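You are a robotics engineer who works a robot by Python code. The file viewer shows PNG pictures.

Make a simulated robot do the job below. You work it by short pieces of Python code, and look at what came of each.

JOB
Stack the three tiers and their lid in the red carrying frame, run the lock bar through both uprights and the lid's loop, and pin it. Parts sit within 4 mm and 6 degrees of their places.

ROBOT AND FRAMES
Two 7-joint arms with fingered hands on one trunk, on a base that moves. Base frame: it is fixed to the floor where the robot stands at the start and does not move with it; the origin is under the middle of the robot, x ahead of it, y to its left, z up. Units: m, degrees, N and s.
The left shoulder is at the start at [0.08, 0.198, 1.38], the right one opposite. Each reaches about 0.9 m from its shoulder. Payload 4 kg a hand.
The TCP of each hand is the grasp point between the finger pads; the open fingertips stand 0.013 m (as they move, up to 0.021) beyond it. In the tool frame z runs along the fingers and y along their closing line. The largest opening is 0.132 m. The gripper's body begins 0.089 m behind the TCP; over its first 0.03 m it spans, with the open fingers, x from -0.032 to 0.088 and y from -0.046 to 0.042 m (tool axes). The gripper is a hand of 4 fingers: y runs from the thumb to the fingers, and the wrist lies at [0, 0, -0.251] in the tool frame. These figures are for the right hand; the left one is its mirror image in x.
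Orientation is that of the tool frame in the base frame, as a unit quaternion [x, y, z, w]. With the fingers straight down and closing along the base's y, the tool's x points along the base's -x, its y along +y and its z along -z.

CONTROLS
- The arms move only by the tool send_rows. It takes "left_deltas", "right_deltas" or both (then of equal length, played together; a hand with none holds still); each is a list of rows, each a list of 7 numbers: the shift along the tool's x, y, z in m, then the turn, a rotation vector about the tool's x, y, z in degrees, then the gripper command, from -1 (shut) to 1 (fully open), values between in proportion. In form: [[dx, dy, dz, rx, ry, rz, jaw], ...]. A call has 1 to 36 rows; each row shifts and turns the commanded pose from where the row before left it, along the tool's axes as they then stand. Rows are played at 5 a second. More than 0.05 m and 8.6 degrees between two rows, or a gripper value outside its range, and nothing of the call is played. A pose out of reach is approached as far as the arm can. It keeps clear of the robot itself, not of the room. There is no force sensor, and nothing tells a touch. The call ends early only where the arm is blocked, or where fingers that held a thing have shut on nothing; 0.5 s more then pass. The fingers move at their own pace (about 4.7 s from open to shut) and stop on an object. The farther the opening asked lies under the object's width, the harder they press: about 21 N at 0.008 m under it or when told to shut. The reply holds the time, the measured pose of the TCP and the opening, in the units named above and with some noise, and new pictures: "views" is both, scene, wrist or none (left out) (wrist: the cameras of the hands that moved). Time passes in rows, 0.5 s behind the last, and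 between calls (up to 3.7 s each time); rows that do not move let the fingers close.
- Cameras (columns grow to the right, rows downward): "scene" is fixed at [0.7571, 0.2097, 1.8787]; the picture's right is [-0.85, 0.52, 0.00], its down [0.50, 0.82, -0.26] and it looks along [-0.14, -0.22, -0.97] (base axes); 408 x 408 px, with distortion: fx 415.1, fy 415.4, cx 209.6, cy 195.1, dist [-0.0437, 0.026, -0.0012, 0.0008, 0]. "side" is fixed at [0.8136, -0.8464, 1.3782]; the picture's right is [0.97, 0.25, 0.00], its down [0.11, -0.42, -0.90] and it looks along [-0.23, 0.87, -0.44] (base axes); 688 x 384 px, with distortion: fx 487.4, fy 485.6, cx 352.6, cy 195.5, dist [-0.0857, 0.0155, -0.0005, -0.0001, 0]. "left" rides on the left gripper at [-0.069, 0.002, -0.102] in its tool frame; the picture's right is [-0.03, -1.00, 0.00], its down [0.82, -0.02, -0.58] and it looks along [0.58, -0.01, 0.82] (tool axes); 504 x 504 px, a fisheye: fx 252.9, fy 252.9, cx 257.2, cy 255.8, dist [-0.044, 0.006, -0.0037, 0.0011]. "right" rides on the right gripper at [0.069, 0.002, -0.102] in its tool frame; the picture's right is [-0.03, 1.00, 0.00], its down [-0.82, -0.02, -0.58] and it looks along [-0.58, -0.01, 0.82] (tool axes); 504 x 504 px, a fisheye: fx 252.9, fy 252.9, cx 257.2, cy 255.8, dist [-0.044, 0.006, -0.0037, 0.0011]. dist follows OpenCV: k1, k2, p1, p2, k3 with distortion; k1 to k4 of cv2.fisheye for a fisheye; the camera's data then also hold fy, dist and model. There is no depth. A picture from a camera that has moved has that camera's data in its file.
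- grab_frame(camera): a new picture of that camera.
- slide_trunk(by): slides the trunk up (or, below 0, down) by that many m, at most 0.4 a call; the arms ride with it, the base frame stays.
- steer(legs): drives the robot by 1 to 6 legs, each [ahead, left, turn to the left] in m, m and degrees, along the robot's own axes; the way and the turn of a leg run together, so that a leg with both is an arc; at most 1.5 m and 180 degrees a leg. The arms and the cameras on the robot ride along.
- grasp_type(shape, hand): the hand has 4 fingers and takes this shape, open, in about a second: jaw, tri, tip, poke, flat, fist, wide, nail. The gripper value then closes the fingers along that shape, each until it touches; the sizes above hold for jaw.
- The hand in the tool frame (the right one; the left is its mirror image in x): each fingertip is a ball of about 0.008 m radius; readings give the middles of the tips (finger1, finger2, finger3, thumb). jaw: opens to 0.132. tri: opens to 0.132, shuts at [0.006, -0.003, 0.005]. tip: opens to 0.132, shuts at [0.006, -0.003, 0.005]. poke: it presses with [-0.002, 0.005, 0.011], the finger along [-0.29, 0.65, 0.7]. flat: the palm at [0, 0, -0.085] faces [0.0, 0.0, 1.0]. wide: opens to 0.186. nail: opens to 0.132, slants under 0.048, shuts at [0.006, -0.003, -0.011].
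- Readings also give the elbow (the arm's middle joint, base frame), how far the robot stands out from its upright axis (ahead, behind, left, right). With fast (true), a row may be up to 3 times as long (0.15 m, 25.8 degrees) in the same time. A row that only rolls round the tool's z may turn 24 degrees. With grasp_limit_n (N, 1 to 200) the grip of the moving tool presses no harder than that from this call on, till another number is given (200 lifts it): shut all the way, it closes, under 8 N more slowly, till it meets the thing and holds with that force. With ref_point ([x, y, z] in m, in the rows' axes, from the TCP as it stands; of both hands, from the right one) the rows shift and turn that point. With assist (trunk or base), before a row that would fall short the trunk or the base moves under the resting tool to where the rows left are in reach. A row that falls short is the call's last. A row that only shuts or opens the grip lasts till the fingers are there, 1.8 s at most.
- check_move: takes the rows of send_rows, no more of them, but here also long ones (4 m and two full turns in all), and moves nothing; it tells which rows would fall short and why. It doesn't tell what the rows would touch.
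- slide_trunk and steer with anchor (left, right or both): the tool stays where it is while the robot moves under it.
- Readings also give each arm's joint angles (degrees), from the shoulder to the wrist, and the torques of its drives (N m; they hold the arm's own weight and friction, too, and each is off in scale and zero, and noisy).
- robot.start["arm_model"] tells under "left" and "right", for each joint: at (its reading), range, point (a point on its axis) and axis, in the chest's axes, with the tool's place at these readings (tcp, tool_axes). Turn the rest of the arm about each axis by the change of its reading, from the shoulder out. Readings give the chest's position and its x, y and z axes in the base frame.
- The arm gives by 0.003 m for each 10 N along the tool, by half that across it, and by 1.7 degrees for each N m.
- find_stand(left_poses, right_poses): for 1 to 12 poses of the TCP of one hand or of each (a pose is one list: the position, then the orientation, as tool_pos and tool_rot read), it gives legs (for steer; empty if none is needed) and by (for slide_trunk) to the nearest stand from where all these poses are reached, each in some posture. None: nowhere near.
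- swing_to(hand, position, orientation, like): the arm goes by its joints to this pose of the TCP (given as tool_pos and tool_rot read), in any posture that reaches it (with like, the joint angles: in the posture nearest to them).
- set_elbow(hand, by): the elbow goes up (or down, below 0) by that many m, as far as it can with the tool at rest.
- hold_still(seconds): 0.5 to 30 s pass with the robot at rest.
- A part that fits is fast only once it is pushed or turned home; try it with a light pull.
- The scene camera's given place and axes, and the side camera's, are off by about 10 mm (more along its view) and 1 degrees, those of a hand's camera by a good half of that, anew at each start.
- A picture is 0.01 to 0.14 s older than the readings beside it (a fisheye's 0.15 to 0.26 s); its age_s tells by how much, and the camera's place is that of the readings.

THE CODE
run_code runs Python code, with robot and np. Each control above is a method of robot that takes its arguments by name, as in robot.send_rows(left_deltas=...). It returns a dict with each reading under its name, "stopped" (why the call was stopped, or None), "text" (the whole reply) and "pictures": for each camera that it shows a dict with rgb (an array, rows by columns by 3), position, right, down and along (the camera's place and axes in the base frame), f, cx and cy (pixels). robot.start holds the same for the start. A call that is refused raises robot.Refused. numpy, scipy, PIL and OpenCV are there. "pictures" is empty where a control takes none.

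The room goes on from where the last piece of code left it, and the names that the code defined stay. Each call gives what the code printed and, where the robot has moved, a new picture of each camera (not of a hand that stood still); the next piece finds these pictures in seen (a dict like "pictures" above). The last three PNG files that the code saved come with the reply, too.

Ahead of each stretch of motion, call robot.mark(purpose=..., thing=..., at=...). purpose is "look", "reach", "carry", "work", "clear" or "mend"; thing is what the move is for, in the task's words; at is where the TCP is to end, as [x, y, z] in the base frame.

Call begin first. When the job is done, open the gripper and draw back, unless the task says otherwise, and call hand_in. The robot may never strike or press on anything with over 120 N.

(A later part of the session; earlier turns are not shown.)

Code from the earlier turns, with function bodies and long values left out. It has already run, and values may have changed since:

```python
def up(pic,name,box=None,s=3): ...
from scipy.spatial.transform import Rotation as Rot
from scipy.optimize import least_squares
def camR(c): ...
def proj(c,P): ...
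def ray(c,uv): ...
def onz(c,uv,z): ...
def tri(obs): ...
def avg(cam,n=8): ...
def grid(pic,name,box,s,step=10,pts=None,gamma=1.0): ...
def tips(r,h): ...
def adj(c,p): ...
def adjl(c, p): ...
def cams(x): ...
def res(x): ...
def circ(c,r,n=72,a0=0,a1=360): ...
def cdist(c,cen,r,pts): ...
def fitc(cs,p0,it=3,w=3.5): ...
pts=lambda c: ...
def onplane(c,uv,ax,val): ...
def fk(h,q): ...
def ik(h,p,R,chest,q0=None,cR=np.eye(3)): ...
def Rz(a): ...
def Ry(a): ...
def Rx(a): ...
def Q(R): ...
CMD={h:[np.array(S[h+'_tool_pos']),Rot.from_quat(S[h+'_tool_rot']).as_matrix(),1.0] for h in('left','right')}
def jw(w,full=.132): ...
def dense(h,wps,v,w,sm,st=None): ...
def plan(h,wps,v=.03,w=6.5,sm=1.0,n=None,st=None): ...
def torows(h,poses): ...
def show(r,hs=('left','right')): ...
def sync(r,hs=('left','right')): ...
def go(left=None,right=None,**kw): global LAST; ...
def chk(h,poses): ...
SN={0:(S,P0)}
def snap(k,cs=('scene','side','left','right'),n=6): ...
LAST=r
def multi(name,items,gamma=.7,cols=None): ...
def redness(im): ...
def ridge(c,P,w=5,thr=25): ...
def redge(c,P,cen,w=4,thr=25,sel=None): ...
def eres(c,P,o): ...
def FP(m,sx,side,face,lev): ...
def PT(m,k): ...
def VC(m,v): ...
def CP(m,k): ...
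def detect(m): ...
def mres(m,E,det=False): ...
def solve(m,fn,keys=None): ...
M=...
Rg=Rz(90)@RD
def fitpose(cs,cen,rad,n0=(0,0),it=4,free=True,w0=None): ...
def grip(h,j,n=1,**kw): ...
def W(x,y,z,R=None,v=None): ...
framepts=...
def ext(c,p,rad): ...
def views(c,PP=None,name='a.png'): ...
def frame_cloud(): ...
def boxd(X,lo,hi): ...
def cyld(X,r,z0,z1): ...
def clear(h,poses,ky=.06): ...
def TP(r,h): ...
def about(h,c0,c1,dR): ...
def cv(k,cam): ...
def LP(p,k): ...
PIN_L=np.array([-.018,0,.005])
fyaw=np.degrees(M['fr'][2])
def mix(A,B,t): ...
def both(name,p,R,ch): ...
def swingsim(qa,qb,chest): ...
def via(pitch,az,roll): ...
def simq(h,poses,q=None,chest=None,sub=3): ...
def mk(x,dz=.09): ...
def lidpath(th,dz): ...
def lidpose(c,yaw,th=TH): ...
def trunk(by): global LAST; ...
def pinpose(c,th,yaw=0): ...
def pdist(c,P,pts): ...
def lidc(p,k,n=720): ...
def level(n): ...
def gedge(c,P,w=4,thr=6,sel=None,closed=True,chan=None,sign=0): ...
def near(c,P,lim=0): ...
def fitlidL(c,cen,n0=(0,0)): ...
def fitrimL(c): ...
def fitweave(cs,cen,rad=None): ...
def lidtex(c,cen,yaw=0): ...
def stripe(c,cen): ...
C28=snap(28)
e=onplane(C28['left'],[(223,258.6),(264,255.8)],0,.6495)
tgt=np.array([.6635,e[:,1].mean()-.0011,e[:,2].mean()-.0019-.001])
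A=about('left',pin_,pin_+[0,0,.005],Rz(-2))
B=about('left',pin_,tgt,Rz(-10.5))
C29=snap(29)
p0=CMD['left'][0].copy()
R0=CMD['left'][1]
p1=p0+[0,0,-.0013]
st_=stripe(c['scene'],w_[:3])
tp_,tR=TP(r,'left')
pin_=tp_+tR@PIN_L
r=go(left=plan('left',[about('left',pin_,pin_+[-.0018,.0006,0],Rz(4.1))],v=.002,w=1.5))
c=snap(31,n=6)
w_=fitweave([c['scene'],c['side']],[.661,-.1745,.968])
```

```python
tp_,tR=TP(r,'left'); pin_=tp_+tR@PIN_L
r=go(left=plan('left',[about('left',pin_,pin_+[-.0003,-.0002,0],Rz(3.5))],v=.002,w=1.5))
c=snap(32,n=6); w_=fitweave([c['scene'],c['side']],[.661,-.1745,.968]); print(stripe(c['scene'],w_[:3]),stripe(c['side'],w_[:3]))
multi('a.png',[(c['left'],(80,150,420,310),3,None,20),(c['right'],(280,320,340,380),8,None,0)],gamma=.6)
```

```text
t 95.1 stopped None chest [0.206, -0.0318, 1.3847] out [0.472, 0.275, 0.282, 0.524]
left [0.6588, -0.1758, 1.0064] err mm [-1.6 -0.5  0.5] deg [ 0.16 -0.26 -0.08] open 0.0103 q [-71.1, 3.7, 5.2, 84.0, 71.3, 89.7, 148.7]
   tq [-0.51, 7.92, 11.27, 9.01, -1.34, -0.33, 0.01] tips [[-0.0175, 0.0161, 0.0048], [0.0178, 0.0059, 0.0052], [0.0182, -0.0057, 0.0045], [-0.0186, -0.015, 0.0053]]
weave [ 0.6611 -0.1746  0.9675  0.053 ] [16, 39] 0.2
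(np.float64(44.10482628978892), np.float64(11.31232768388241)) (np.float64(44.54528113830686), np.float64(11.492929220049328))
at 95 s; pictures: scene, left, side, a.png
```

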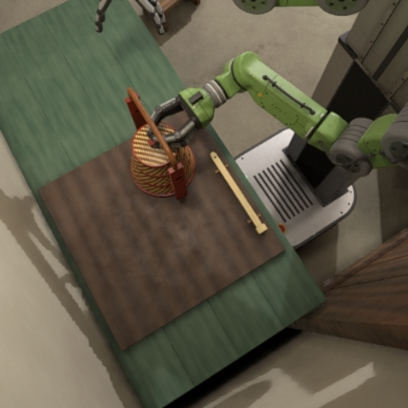

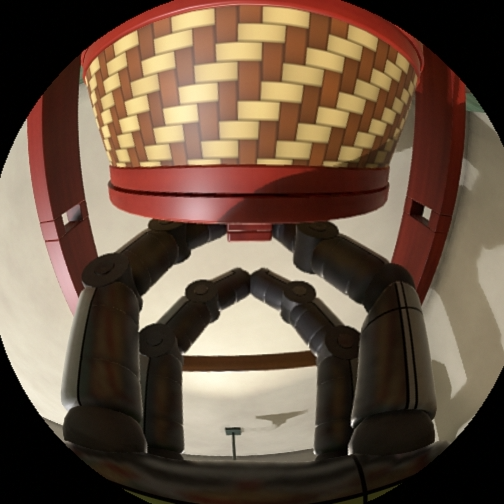

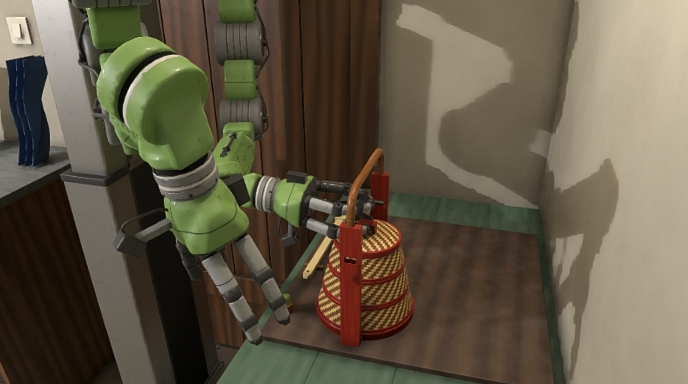

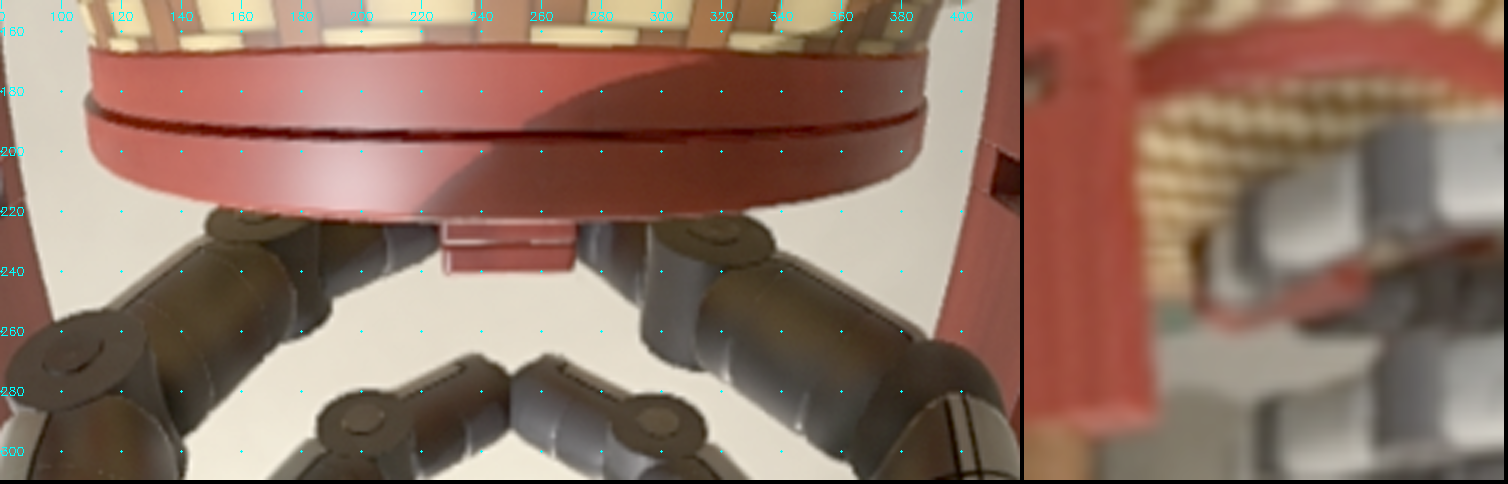

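```python
robot.mark(purpose='clear',thing='lid',at=[.59,-.16,1.03])
r=grip('left',jw(.036),1,grasp_limit_n=200)
c=snap(33,n=6); w_=fitweave([c['scene'],c['side']],[.661,-.1745,.968]); print(stripe(c['scene'],w_[:3]),stripe(c['side'],w_[:3]))
multi('a.png',[(cv(7,'left'),(110,50,200,175),7),(cv(14,'left'),(210,65,265,140),10)],gamma=1.3)
multi('b.png',[(cv(2,'left'),(112,132,158,185),11),(cv(1,'left'),(285,152,330,205),11),(cv(18,'left'),(115,105,165,155),8)],gamma=1.5)
multi('c.png',[(cv(19,'left'),(0,195,150,260),8),(cv(0,'right'),(340,255,480,290),9)],gamma=1.3,cols=1)
```

```text
t 96.5 stopped None chest [0.206, -0.0317, 1.3847] out [0.474, 0.275, 0.282, 0.524]
left [0.6587, -0.1755, 1.0061] err mm [-1.7 -0.2  0.2] deg [ 0.23 -0.25 -0.33] open 0.0376 q [-71.1, 3.7, 5.2, 84.0, 71.3, 89.7, 148.7]
   tq [-0.46, 7.64, 11.74, 9.39, -1.31, -0.45, 0.04] tips [[-0.0187, 0.0274, 0.0053], [0.0177, 0.0253, 0.0053], [0.0189, -0.0258, 0.0049], [-0.0197, -0.0264, 0.0055]]
weave [ 0.6612 -0.1743  0.9674  0.0529] [12, 39] 0.18
(np.float64(44.10482628978892), np.float64(11.31232768388241)) (np.float64(44.54528113830686), np.float64(11.492929220049328))
at 97 s; pictures: scene, left, side, a.png, b.png, c.png
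```

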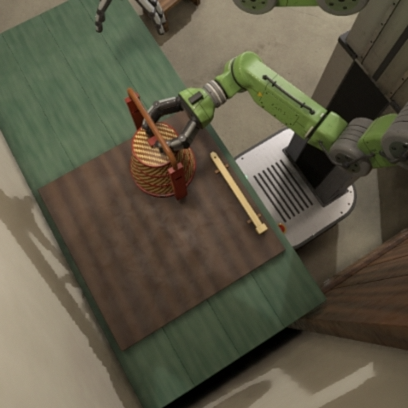

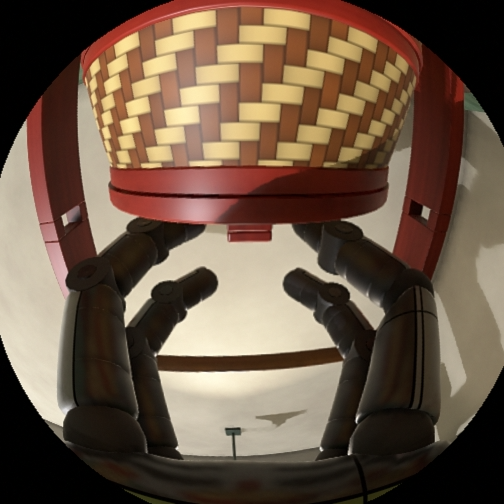

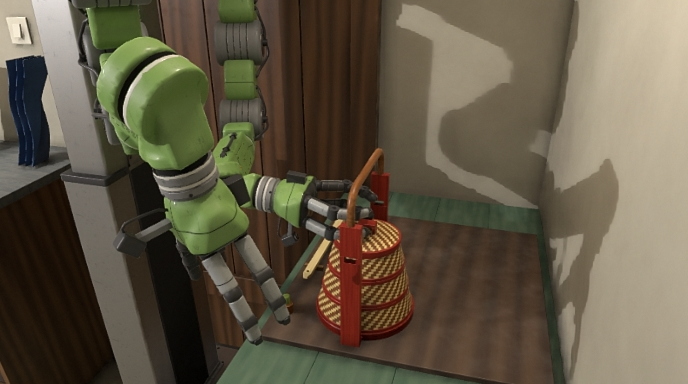

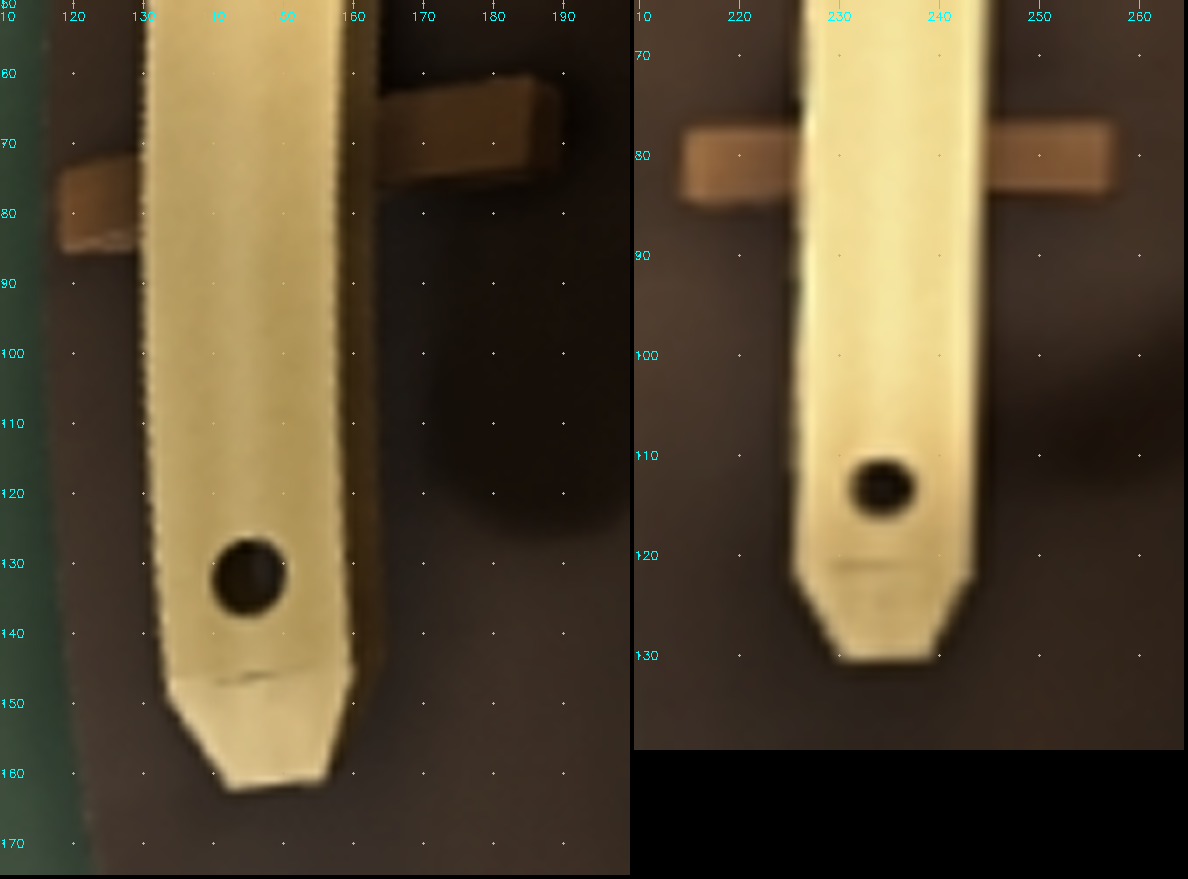

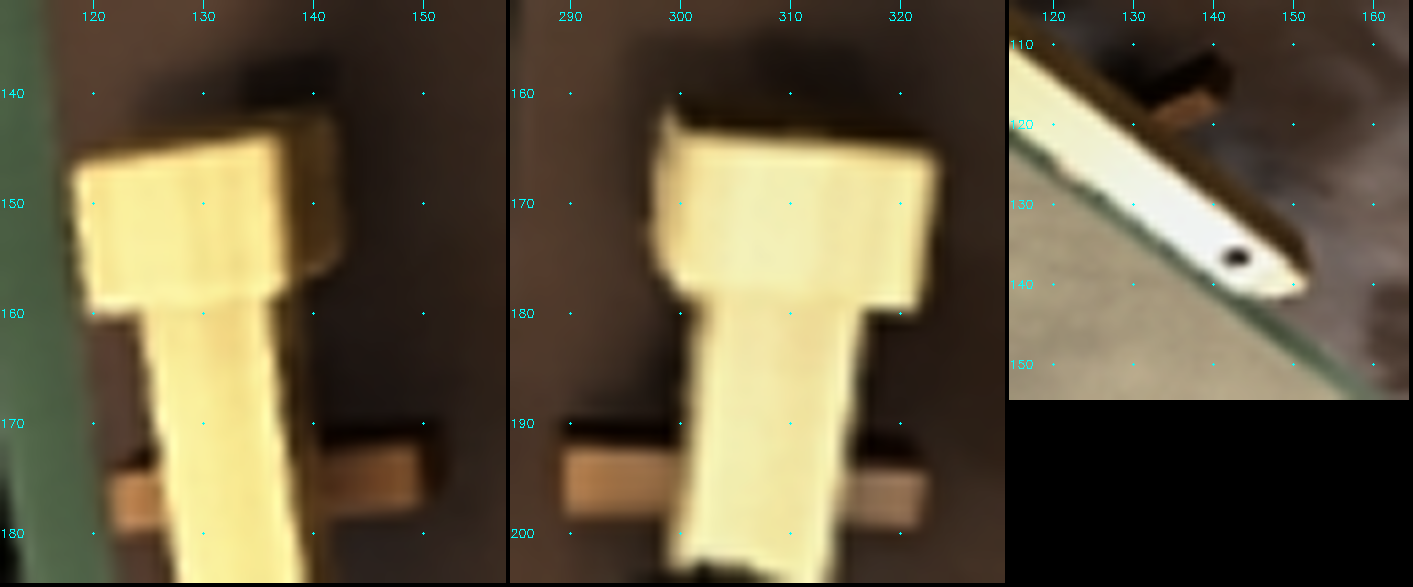

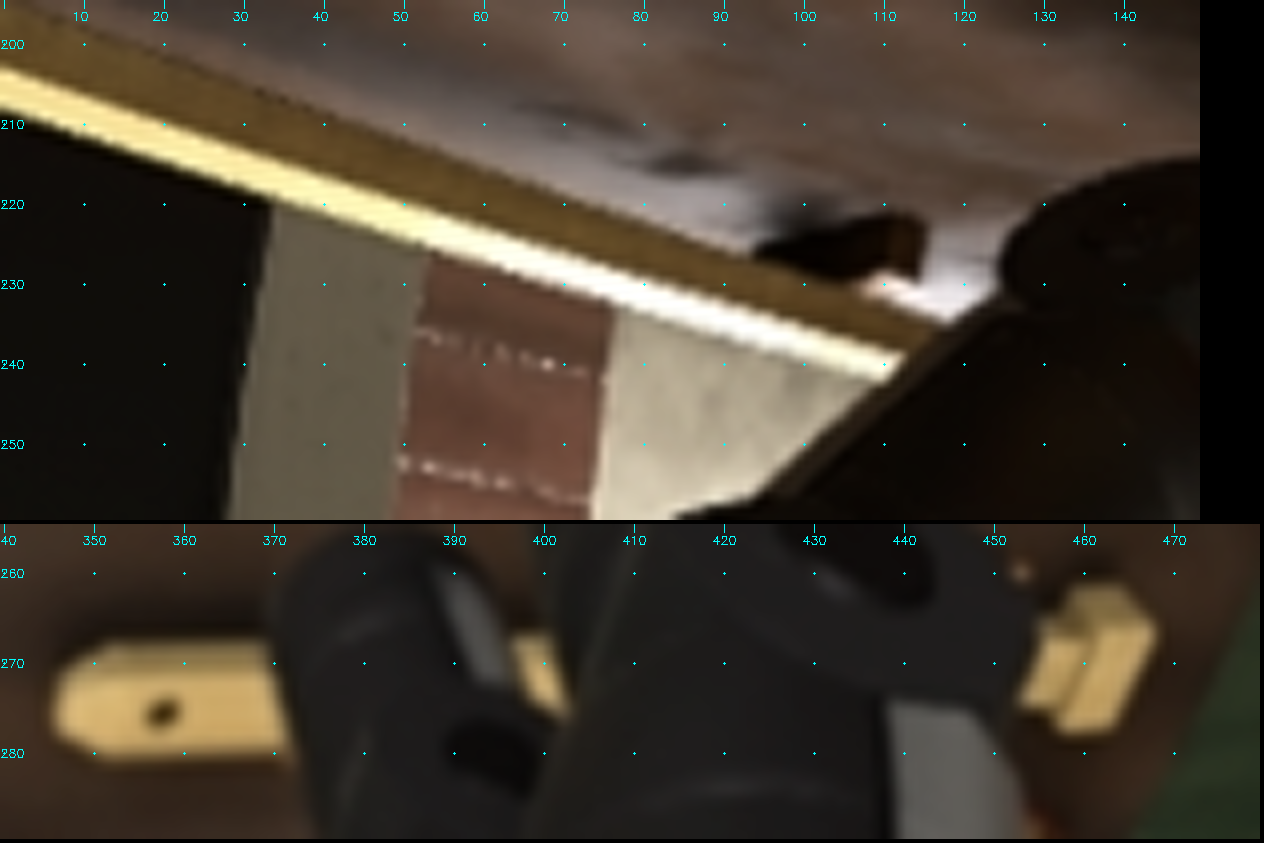

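```python
print('hole',tri([(cv(7,'left'),(145,132)),(cv(14,'left'),(234.3,113.2))]),tri([(cv(18,'left'),(142.8,136.5)),(cv(1,'left'),(289.3,314)),(cv(13,'left'),(203.7,396))]))
z=.8305
print('nose 14',onz(cv(14,'left'),[(225.3,121.5),(243.5,121.5),(230,130.5),(239.3,130.5),(231,113.2),(237.6,113.2),(226,70),(245,70)],z))
print('nose 7',onz(cv(7,'left'),[(133,148),(160,144.5),(139.7,132.5),(150.4,131.5)],z),onz(cv(7,'left'),[(142,162.5),(156,161)],z-.002))
for a,b in [((118,146.5),(300,163.5)),((137,143.5),(323.3,165.5)),((119.5,160),(299.5,178.3)),((138,158.3),(321.5,179.8))]: print('head',tri([(cv(2,'left'),a),(cv(1,'left'),b)]))
print('head13',onz(cv(13,'left'),[(131,211.5)],.8335),onplane(cv(13,'left'),[(131,211.5),(141.5,200),(178,198)],1,.119))
print('side',onplane(cv(19,'left'),[(40,209.3),(40,217.5),(80,222.8),(80,230)],0,.5392))
print('rest',onz(cv(1,'left'),[(289.5,191.7),(322.5,194),(289.5,198.3),(321.7,199.5)],.8245))
print('shaft1',onz(cv(1,'left'),[(302.3,182),(316.3,182)],z))
```

```text
hole (array([ 0.533 , -0.1175,  0.8314]), [array([-0.1, -0.7]), array([0. , 0.4])]) (array([ 0.531 , -0.1166,  0.8296]), [array([ 0.2, -0.1]), array([ 0.1, -0.2]), array([-0.3,  0.3])])
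nose 14 [[ 0.5245 -0.1252  0.8305]
 [ 0.5413 -0.1255  0.8305]
 [ 0.5288 -0.1342  0.8305]
 [ 0.5375 -0.1344  0.8305]
 [ 0.5298 -0.1171  0.8305]
 [ 0.5359 -0.1172  0.8305]
 [ 0.5251 -0.0734  0.8305]
 [ 0.5421 -0.0739  0.8305]]
nose 7 [[ 0.5245 -0.1258  0.8305]
 [ 0.5405 -0.1258  0.8305]
 [ 0.5295 -0.1178  0.8305]
 [ 0.5357 -0.1181  0.8305]] [[ 0.528  -0.135   0.8285]
 [ 0.5365 -0.135   0.8285]]
head (array([0.521 , 0.1192, 0.8308]), [array([-0. ,  0.3]), array([ 0.1, -0.4])])
head (array([0.5472, 0.1191, 0.8311]), [array([-0. ,  0.4]), array([ 0.1, -0.4])])
head (array([0.5215, 0.1025, 0.8323]), [array([-0. ,  0.4]), array([ 0.1, -0.4])])
head (array([0.5468, 0.1018, 0.8317]), [array([-0.,  0.]), array([ 0., -0.])])
head13 [[0.5239 0.1204 0.8335]] [[0.5221 0.119  0.8304]
 [0.522  0.119  0.8145]
 [0.5459 0.119  0.8146]]
side [[ 0.5392  0.0135  0.8241]
 [ 0.5392  0.0113  0.8318]
 [ 0.5392 -0.0411  0.8242]
 [ 0.5392 -0.0427  0.8318]]
rest [[0.5127 0.0826 0.8245]
 [0.5523 0.0819 0.8245]
 [0.5134 0.0743 0.8245]
 [0.5522 0.0748 0.8245]]
shaft1 [[0.5254 0.0973 0.8305]
 [0.5414 0.0983 0.8305]]
at 97 s; pictures: none, as the robot has not moved
```

```python
Rbar=Rz(-.7)@Rg; gb=np.array([.5337,.0742,.8318]); jb=jw(.036)
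def ori(yaw,th): return Rz(yaw)@Rx(-th)@Rg
p0=CMD['left'][0].copy()
pp=plan('left',[(p0+[-.025,-.001,.008],ori(92,78),jb,.012),([.585,-.16,1.02],ori(82,58)),([.555,-.07,.99],ori(55,35)),([.54,.04,.92],ori(18,12)),(gb+[0,0,.05],Rbar),(gb+[0,0,.022],Rbar,None,.014)],w=7.5)
clear('left',pp,.066); t_=robot.check_move(left_deltas=torows('left',pp))['text']; print(len(pp),t_); assert 'every row' in t_
robot.mark(purpose='reach',thing='lock bar',at=gb.round(3).tolist())
r=go(left=pp)
C34=snap(34); tp_,tR=TP(r,'left')
w_=fitweave([C34['scene'],C34['side']],[.661,-.1745,.968]); print(stripe(C34['scene'],w_[:3]))
B0=np.array([.534,.102,.827]); RB0=Rz(-.65)
def barpts(B,R):
    L=[(sx*.008,-y,.00375) for sx in(-1,1) for y in np.linspace(0,.227,24)]+[(sx*.0125,y,z) for sx in(-1,1) for y in(0,.017) for z in(.0065,-.0065)]+[(sx*.0042,-.236,.002) for sx in(-1,1)]+[(0,-.219,.00375)]
    return np.array(L)@R.T+B
rest=np.array([(x,y,.8235) for x in(.513,.552) for y in(.0745,.0825)])
grid(C34['left'],'a.png',(170,130,330,400),4,gamma=1,pts=proj(C34['left'],np.vstack([barpts(B0,RB0),rest])));
```

```text
clear mm {'fingers': (24.0, 0), 'tips': (39.0, 8), 'palm': (76.0, 0), 'box': (78.0, 0), 'cam': (102.0, 0), 'neck': (113.0, 0), 'wrist': (134.0, 22), 'arm2d': (144.0, 20)}
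23 every row is in reach
left fingertips at the last pose, as now bent (base frame): [[0.505, 0.093, 0.849], [0.507, 0.057, 0.849], [0.558, 0.056, 0.85], [0.558, 0.093, 0.85]]
t 101.5 stopped None chest [0.2067, -0.0312, 1.3843] out [0.444, 0.275, 0.3, 0.523]
left [0.5307, 0.0745, 0.8549] err mm [-3.   0.3  1.1] deg [ 0.08 -0.41  0.05] open 0.0376 q [-20.9, -31.9, 34.7, 99.7, 134.0, 128.0, -25.5]
   tq [-0.28, 1.83, 10.5, 9.44, 0.04, -0.05, 0.1] tips [[-0.0179, 0.0263, 0.0055], [0.0178, 0.0267, 0.0059], [0.0189, -0.0258, 0.0049], [-0.0197, -0.0264, 0.0055]]
weave [ 0.6622 -0.1755  0.9681  0.052 ] [37, 50] 0.26
(np.float64(44.32596310201549), np.float64(11.357290038859887))
at 102 s; pictures: scene, left, side, a.png
```

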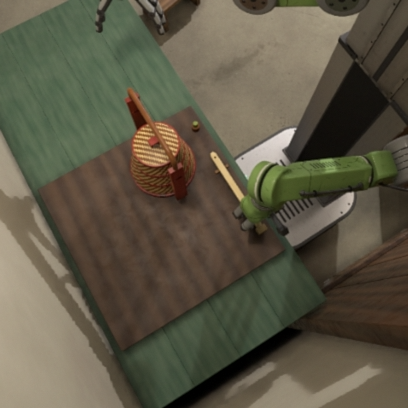

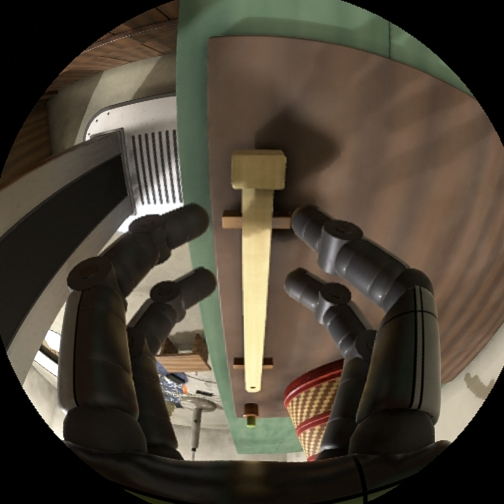

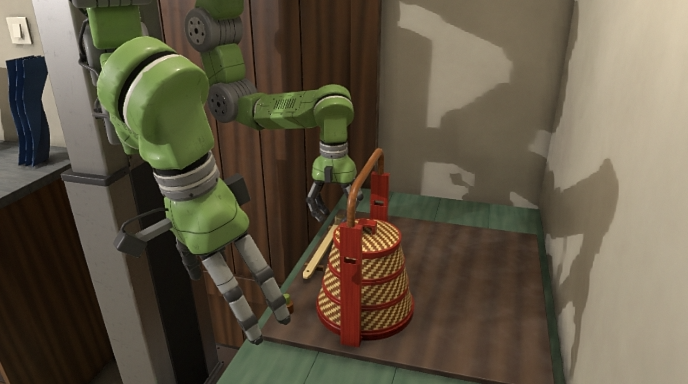

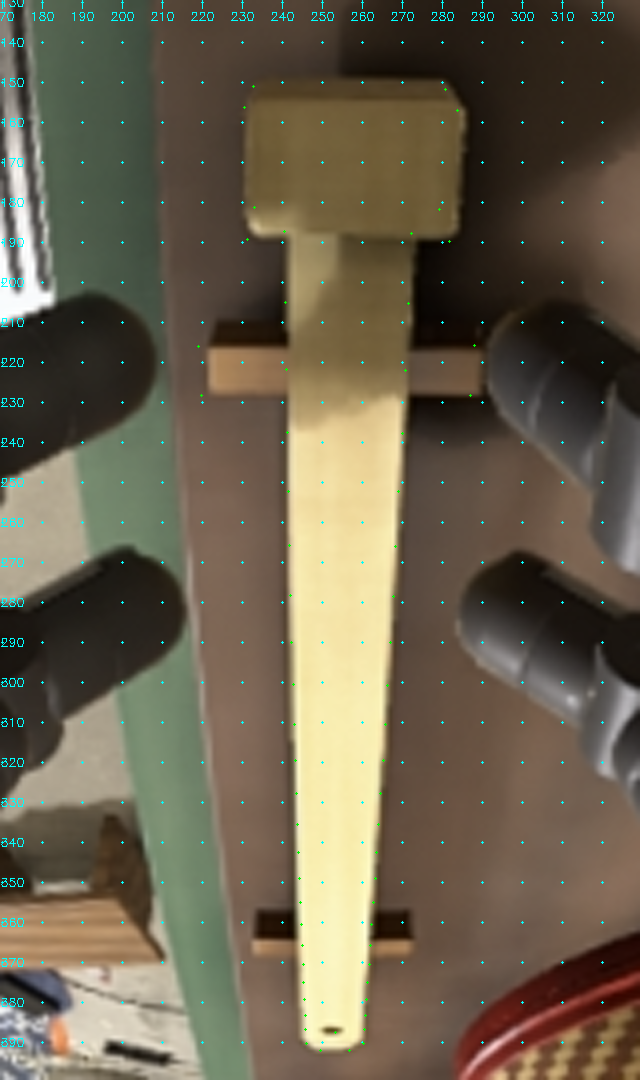

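```python
p0=CMD['left'][0].copy()
r=go(left=plan('left',[(gb+[.0022,0,.011],Rbar,jw(.032)),(gb+[.0022,0,-.0005],Rbar)],v=.007))
c=snap(35,n=3)
grid(c['left'],'a.png',(170,150,330,320),4,gamma=.8,pts=proj(c['left'],np.vstack([barpts(B0,RB0),rest])));
print(tips(r,'left'))
```

```text
t 103.1 stopped None chest [0.2067, -0.0312, 1.3843] out [0.444, 0.275, 0.297, 0.523]
left [0.5333, 0.0744, 0.833] err mm [-2.6  0.2  1.7] deg [ 0.24 -0.41  0.21] open 0.0306 q [-20.7, -29.7, 31.1, 97.7, 137.4, 122.4, -22.3]
   tq [-0.41, 2.07, 10.17, 9.45, 0.02, -0.03, 0.06] tips [[-0.0176, 0.0244, 0.0049], [0.018, 0.0238, 0.0046], [0.0184, -0.024, 0.0049], [-0.0184, -0.0238, 0.0053]]
[[0.5091 0.0922 0.828 ]
 [0.5094 0.0566 0.8282]
 [0.5572 0.0558 0.8282]
 [0.5573 0.0926 0.8279]]
at 103 s; pictures: scene, left, side, a.png
```

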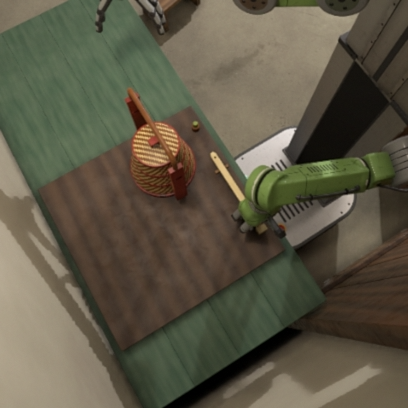

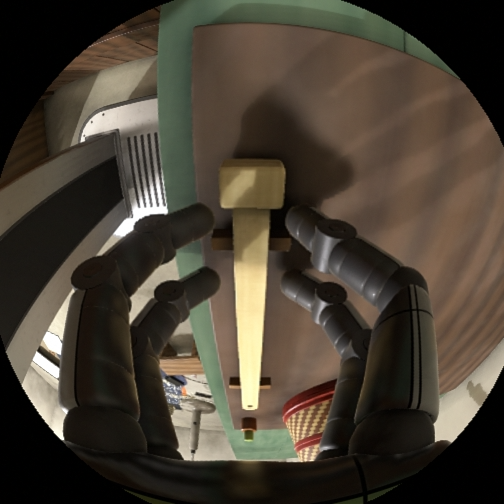

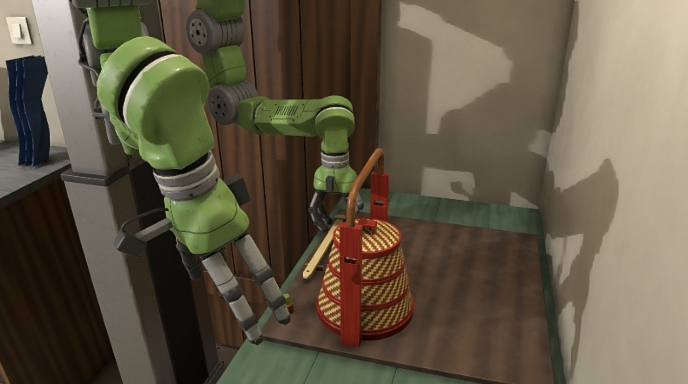

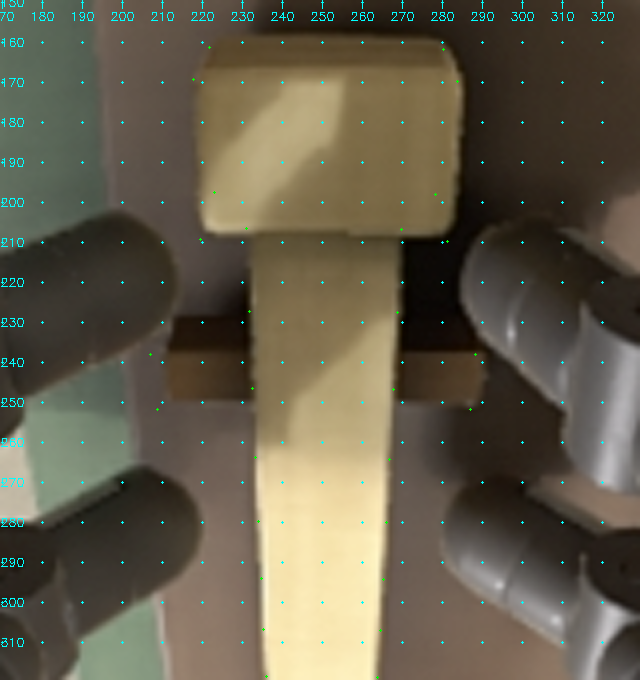

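```python
p0=CMD['left'][0].copy(); p1=p0+[0,.0004,-.0016]
r=go(left=[(p1,Rbar,jw(.028)),(p1,Rbar,-1),(p1,Rbar,-1),(p1,Rbar,-1)],grasp_limit_n=15)
robot.mark(purpose='carry',thing='lock bar',at=[.665,.16,.986])
r=go(left=plan('left',[(p1+[.002,.002,.028],)],v=.008))
C36=snap(36); tp_,tR=TP(r,'left'); tp0,tR0=TP(SN[35][0],'left')
Bh=(B0-tp0+[0,-.0004,.0016])@tR0; RBh=tR0.T@RB0
bp=barpts(tp_+tR@Bh,tR@RBh)
multi('a.png',[(C36['left'],(200,150,310,425),4,proj(C36['left'],bp)),(C36['side'],(285,180,365,285),7,proj(C36['side'],bp),0)],gamma=.9)
```

```text
t 105.0 stopped None chest [0.2067, -0.0312, 1.3843] out [0.444, 0.275, 0.297, 0.523]
left [0.534, 0.0755, 0.8314] err mm [-1.9  0.9  1.7] deg [ 0.24 -0.41  0.21] open 0.0133 q [-20.7, -29.7, 30.9, 97.6, 137.6, 122.0, -22.0]
   tq [-0.45, 2.36, 10.66, 9.25, 0.05, -0.04, 0.01] tips [[-0.018, 0.0149, 0.0035], [0.0189, 0.0125, 0.0055], [0.018, -0.0142, 0.0036], [-0.0189, -0.0132, 0.0049]]
t 106.5 stopped None chest [0.2067, -0.0312, 1.3843] out [0.444, 0.275, 0.298, 0.523]
left [0.5351, 0.0768, 0.8582] err mm [-2.8  0.2  0.5] deg [ 0.24 -0.41  0.21] open 0.0132 q [-20.2, -31.5, 35.2, 99.4, 133.4, 128.8, -26.7]
   tq [-0.47, 2.4, 10.89, 9.05, -0.08, 0.11, -0.01] tips [[-0.018, 0.0149, 0.0035], [0.0189, 0.0125, 0.0055], [0.018, -0.0142, 0.0036], [-0.0189, -0.0132, 0.0049]]
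at 107 s; pictures: scene, left, side, a.png
```

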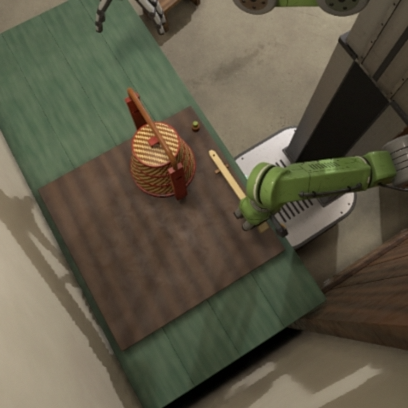

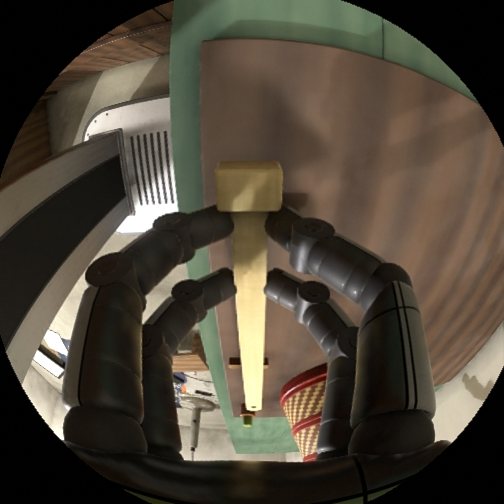

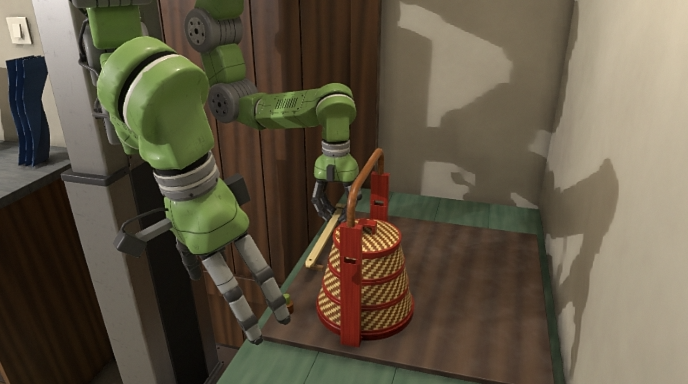

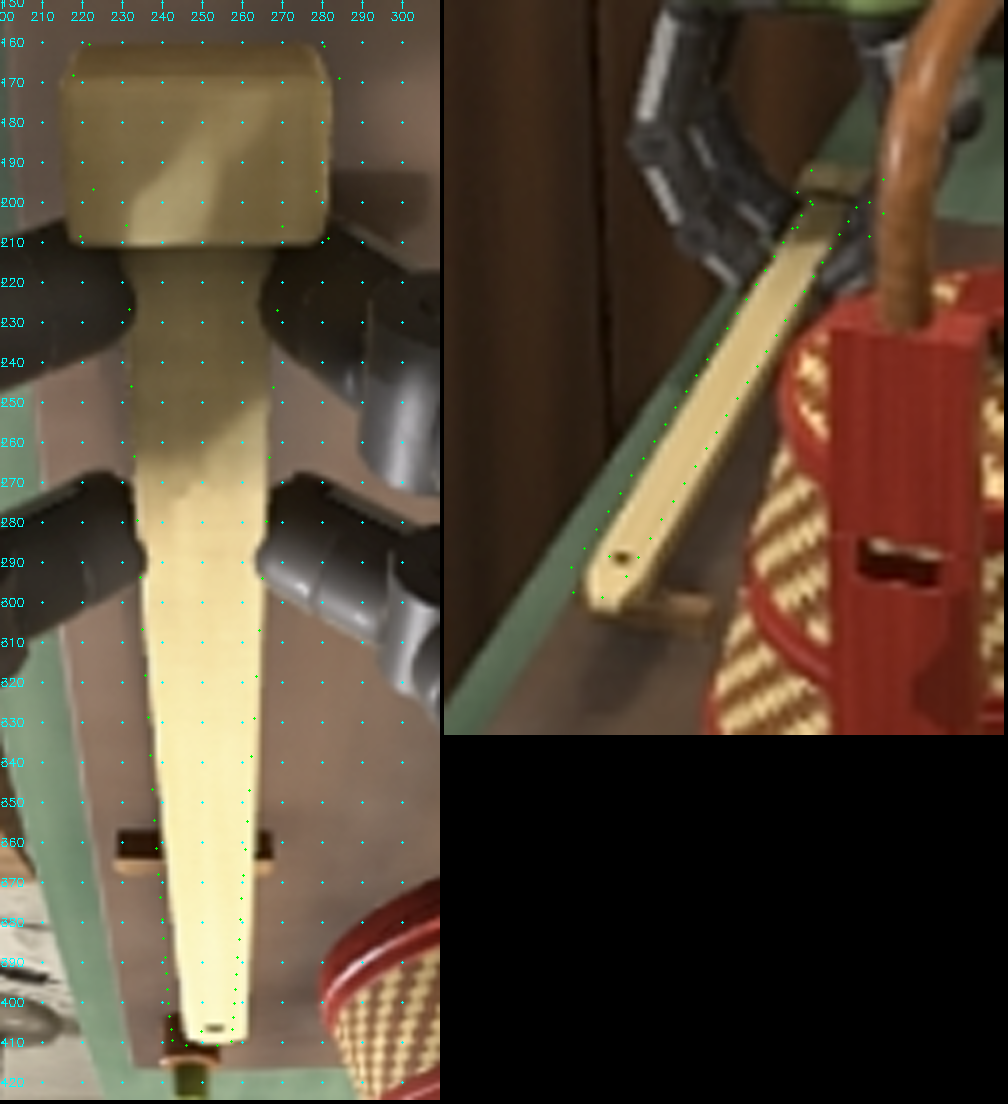

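```python
def darkc(c,uv,w=4):
    u,v=int(round(uv[0])),int(round(uv[1])); g=c['rgb'][...,1].astype(float)
    from scipy.ndimage import grey_closing
    sub=g[v-w-6:v+w+7,u-w-8:u+w+9]; d=(grey_closing(sub,size=(1,13))-sub)[6:-6,8:-8]; d=np.clip(d-.4*d.max(),0,None)
    Y,X=np.mgrid[-w:w+1,-w:w+1]; return np.array([u+(d*X).sum()/d.sum(),v+(d*Y).sum()/d.sum()])
BL=[np.array([(sx*.008,-y,.00375) for y in np.linspace(.06,.21,25)]) for sx in(-1,1)]+[np.array([(sx*.0122,y,.0055) for y in np.linspace(.005,.014,6)]) for sx in(-1,1)]+[np.array([(x,0,.0058) for x in np.linspace(-.009,.009,8)]),np.array([(x,.0178,-.0065) for x in np.linspace(-.009,.009,8)])]
def fitbar(c,B,R,hole=True,ymax=1,others=()):
    p=np.zeros(6); X=lambda p,L:np.atleast_2d(L)@(Rot.from_rotvec(p[3:]).as_matrix()@R).T+B+p[:3]
    Ls=[L[L[:,1]>-ymax] for L in BL]
    for w_ in(6,4,2.5):
        O=[gedge(c,X(p,L),w_,thr=4,closed=False) for L in Ls]; H=[]
        if w_<6: H=[(k,darkc(k,proj(k,X(p,(0,-.219,.00375)))[0],4)) for k in ([c] if hole else [])+list(others)]
        s=least_squares(lambda p:np.concatenate([eres(c,X(p,L),o) for L,o in zip(Ls,O)]+[3*(proj(k,X(p,(0,-.219,.00375)))[0]-h) for k,h in H]+[p[3:]*[10,300,1]]),p,loss='soft_l1',f_scale=.7,x_scale=.001); p=s.x
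    B2=B+p[:3]; R2=Rot.from_rotvec(p[3:]).as_matrix()@R
    print('bar face',B2,'nose',B2+R2@[0,-.236,0],'rot',np.degrees(Rot.from_matrix(R2).as_rotvec()).round(2),'rms',s.fun.std().round(2)); return B2,R2
fitbar(cv(34,'left'),B0,RB0); fitbar(cv(35,'left'),B0,RB0)
B,RB=fitbar(C36['left'],tp_+tR@Bh,tR@RBh); Bh=(B-tp_)@tR; RBh=tR.T@RB
RF=Rz(fyaw); slotL=FP(M,0,1,'o','s'); slotR=FP(M,0,-1,'i','s'); print(slotL,slotR)
def barcmd(face,Rb=RF): R=Rb@RBh.T; return (np.array(face)-R@Bh,R)
tg=barcmd(slotL+RF@[0,.236+.012,0]); print(tg[0])
p0=CMD['left'][0].copy()
pp=plan('left',[([.55,.135,.94],),([.60,tg[0][1]+.015,tg[0][2]],tg[1]),(tg[0]+[0,.012,0],tg[1],-1,.018),(*tg,-1,.006)],v=.024); chk('left',pp)
```

```text
bar face [0.5343 0.1033 0.8307] nose [ 0.5304 -0.1326  0.8266] rot [ 1.    0.   -0.96] rms 0.61
bar face [0.5343 0.1031 0.8288] nose [ 0.5303 -0.1329  0.8251] rot [ 0.9   0.   -0.99] rms 0.48
bar face [0.5355 0.1039 0.8562] nose [ 0.5367 -0.1321  0.8525] rot [0.9  0.01 0.29] rms 0.35
[ 0.6621 -0.0712  0.981 ] [ 0.6595 -0.2668  0.981 ]
[0.6644 0.1498 0.9834]
15 rows: every row is in reach
left fingertips at the last pose, as now bent (base frame): [[0.649, 0.168, 0.981], [0.649, 0.132, 0.98], [0.675, 0.131, 0.98], [0.676, 0.168, 0.98]]
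at 107 s; pictures: scene, side
```

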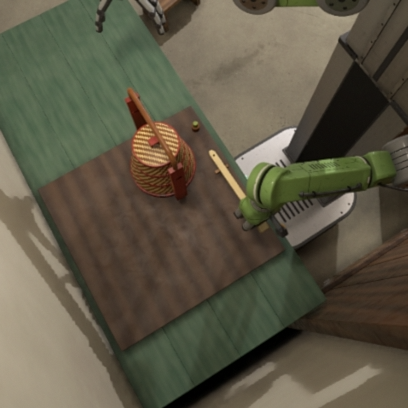

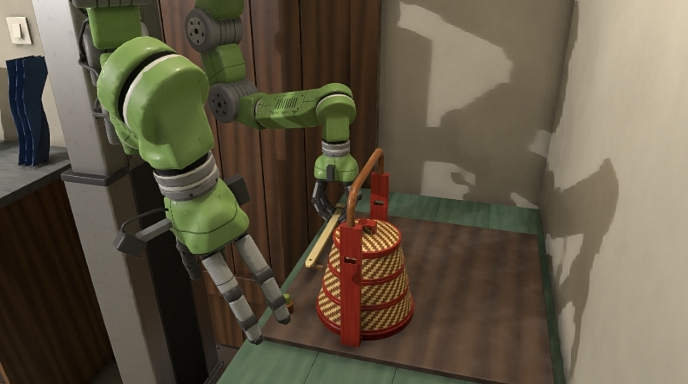

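```python
def unbias(B,R): return B+[0,-.0008,-.0018],Rz(.15)@Rx(-.9)@R
Bu,RBu=unbias(B,RB); Bh_f,RBh_f=Bh,RBh
Bh=(Bu-tp_)@tR; RBh=tR.T@RBu
tg=barcmd(slotL+RF@[0,.236+.010,0]); print(tg[0])
pp=plan('left',[([.55,.135,.94],),([.60,tg[0][1]+.015,tg[0][2]],tg[1]),(tg[0]+[0,.012,0],tg[1],-1,.018),(*tg,-1,.006)],v=.024)
r=go(left=pp)
C37=snap(37); tp_,tR=TP(r,'left')
B,RB=unbias(*fitbar(C37['left'],tp_+tR@Bh_f,tR@RBh_f)); print('nose',B+RB@[0,-.236,0],np.degrees(Rot.from_matrix(RB).as_rotvec()))
bp=barpts(B,RB); A=np.vstack([bp[-3:],bp[[23,47]],framepts()])
multi('a.png',[(C37['left'],(225,380,280,440),12,proj(C37['left'],A)),(C37['scene'],(160,160,205,210),12,proj(C37['scene'],A))],gamma=.7)
multi('b.png',[(C37['side'],(360,150,425,220),9,proj(C37['side'],bp)),(C37['right'],(315,350,375,410),9,proj(C37['right'],bp))],gamma=.7)
```

```text
[0.6644 0.1485 0.9848]
t 109.8 stopped None chest [0.206, -0.0309, 1.39] out [0.515, 0.275, 0.275, 0.523]
left [0.6623, 0.1497, 0.9862] err mm [-2.1  1.2  1.4] deg [ 0.4  -0.4   0.22] open 0.0132 q [-3.3, -21.1, 65.6, 71.2, 114.5, 153.5, -63.3]
   tq [-0.36, 6.41, 15.08, 9.05, 0.02, 0.05, 0.07] tips [[-0.018, 0.0149, 0.0035], [0.0189, 0.0125, 0.0055], [0.0174, -0.0136, 0.005], [-0.0189, -0.0132, 0.0049]]
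bar face [0.6622 0.1759 0.9869] nose [ 0.6609 -0.06    0.9803] rot [ 1.6  -0.4  -0.31] rms 0.33
nose [ 0.6616 -0.0609  0.9822] [ 0.7014 -0.3993 -0.1553]
at 110 s; pictures: scene, left, side, a.png, b.png
```

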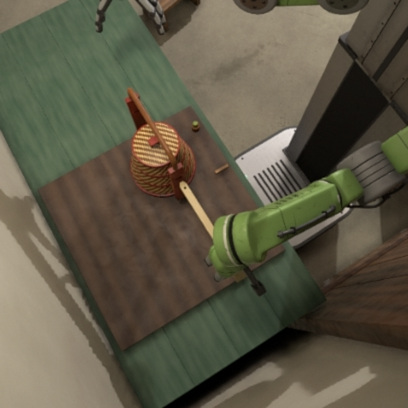

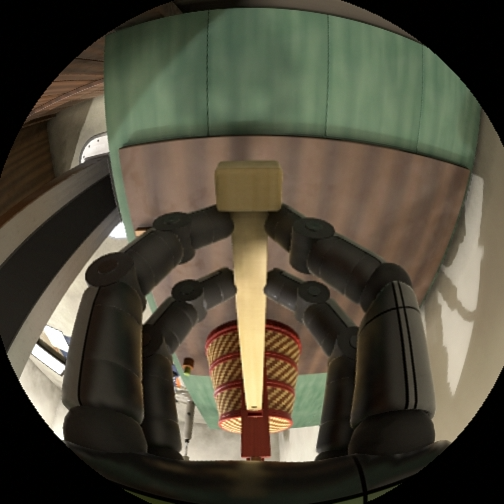

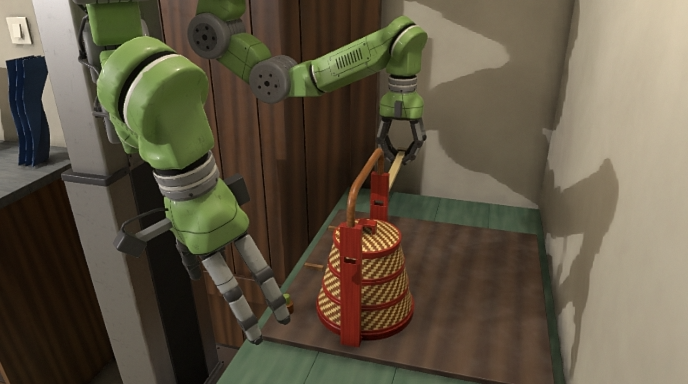

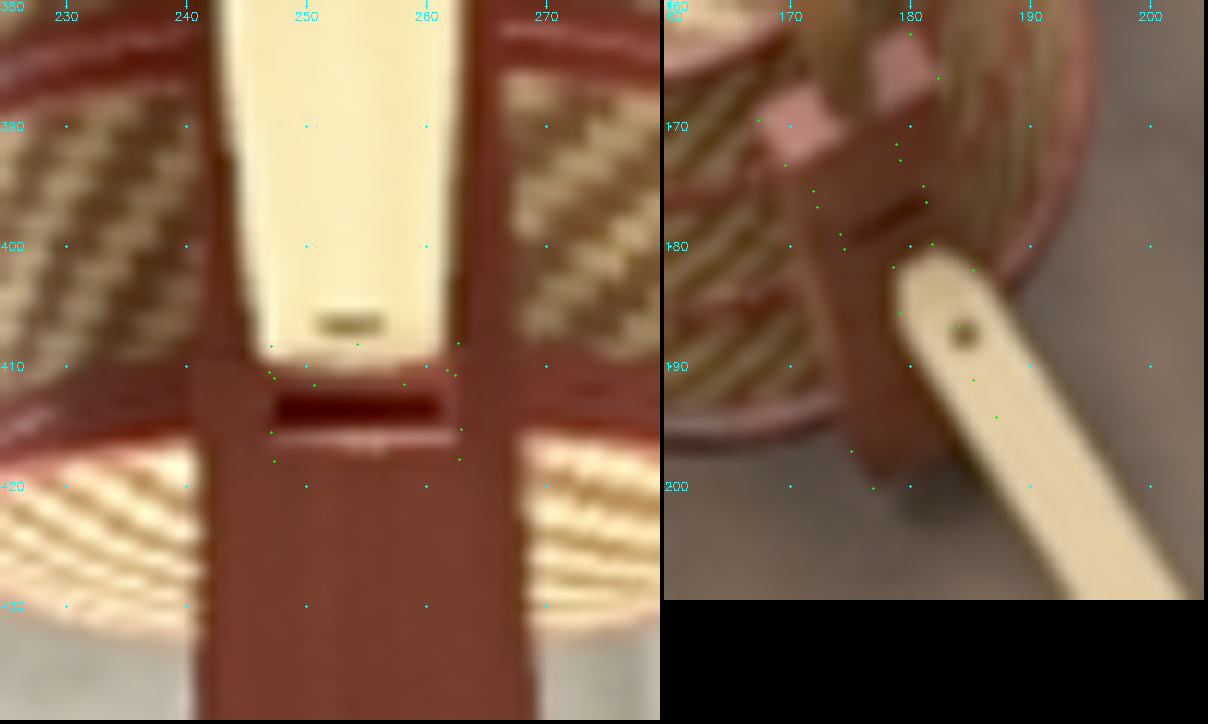

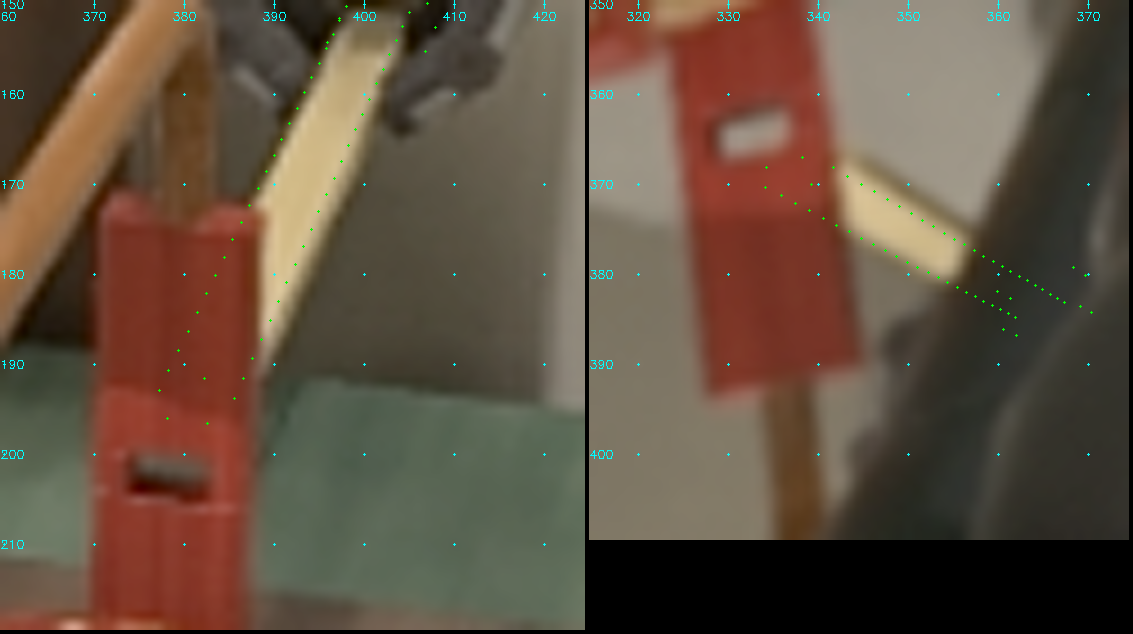

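```python
def barext(cs,B,R,ys=(.06,.21)):
    p=np.zeros(4); X=lambda p,L:L@(Rot.from_rotvec([p[2],0,p[3]]).as_matrix()@R).T+B+[p[0],0,p[1]]
    for w_ in(3,2,1.5):
        O=[]
        for c in cs:
            im=c['rgb'].astype(float); ch_=np.clip(im[...,1]-.5*im[...,2]+.3*im[...,0],0,None)
            for sx in(-1,1):
                L=np.array([(sx*.008,-y,.00375) for y in np.linspace(*ys,30)]); mid=proj(c,X(p,L*[0,1,1])); uv=proj(c,X(p,L)); t=uv[1]-uv[0]; sg=np.sign((mid[0]-uv[0])@[t[1],-t[0]])
                col=im[mid[:,1].round().astype(int),mid[:,0].round().astype(int)]; ok=(col[:,1]>135)&(col[:,0]-col[:,2]>50)&(col[:,0]-col[:,1]>5)
                O.append((c,L,gedge(c,X(p,L),w_,thr=15,closed=False,chan=ch_,sign=sg,sel=ok)))
        s=least_squares(lambda p:np.concatenate([eres(c,X(p,L),o) for c,L,o in O]+[p*[30,30,5,5]]),p,loss='soft_l1',f_scale=.4,x_scale=.001); p=s.x
    R2=Rot.from_rotvec([p[2],0,p[3]]).as_matrix()@R; B2=B+[p[0],0,p[1]]
    print('ext face',B2,'nose',B2+R2@[0,-.236,0],np.degrees(Rot.from_matrix(R2).as_rotvec()).round(2),[len(o) for _,_,o in O]); return B2,R2
barext([C37['scene'],C37['side']],B,RB)
nose=B+RB@[0,-.236,0]; dR=Rz(-.5)@Rx(-.6)@Ry(.3)
A=about('left',nose,[.6623,-.066,.9813],dR); Bq=about('left',nose,[.6621,-.086,.9813],dR)
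robot.mark(purpose='work',thing='lock bar',at=[.6625,-.008,.985])
r=go(left=plan('left',[(*A,-1,.003),(*Bq,-1,.005)]))
def barlook(k,hole=True,ymax=1,ys=(.06,.21)):
    global B,RB,tp_,tR
    c=snap(k); tp_,tR=TP(LAST,'left')
    B,RB=unbias(*fitbar(c['left'],tp_+tR@Bh_f,tR@RBh_f,hole=hole,ymax=ymax)); print('nose',B+RB@[0,-.236,0],np.degrees(Rot.from_matrix(RB).as_rotvec()))
    print('rigid nose',tp_+tR@(Bh+RBh@[0,-.236,0]))
    barext([c['scene'],c['side']],B,RB,ys)
    bp=barpts(B,RB); A=np.vstack([bp[-3:],bp[[23,47]],framepts()])
    multi('a.png',[(c['left'],(215,340,290,440),7,proj(c['left'],A)),(c['side'],(335,185,405,270),7,proj(c['side'],A),0),(c['right'],(270,310,350,390),6,proj(c['right'],A),0)],gamma=.8)
    return c
C38=barlook(38,hole=False,ymax=.2)
```

```text
ext face [0.6636 0.1751 0.9878] nose [ 0.6602 -0.06    0.9672] [ 5.02 -0.4  -0.84] [20, 22, 14, 17]
t 112.2 stopped None chest [0.2061, -0.0308, 1.39] out [0.52, 0.275, 0.275, 0.523]
left [0.665, 0.1244, 0.9836] err mm [-1.7  1.   1.9] deg [ 0.2  -0.04  0.32] open 0.0131 q [-6.5, -20.7, 67.1, 67.8, 117.6, 150.8, -58.0]
   tq [-0.53, 6.67, 15.36, 8.61, 0.15, 0.08, 0.04] tips [[-0.018, 0.0149, 0.0035], [0.0189, 0.0125, 0.0055], [0.0176, -0.0129, 0.0045], [-0.0189, -0.0132, 0.0049]]
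bar face [0.6661 0.15   0.9814] nose [ 0.6628 -0.0859  0.9817] rot [-0.05  0.24 -0.81] rms 0.42
nose [ 0.6634 -0.0867  0.9836] [-0.952   0.2365 -0.6638]
rigid nose [ 0.6622 -0.0853  0.9813]
ext face [0.6653 0.1492 0.983 ] nose [ 0.6606 -0.0859  0.9636] [ 4.7   0.27 -1.15] [18, 20, 11, 14]
at 112 s; pictures: scene, left, side, a.png
```

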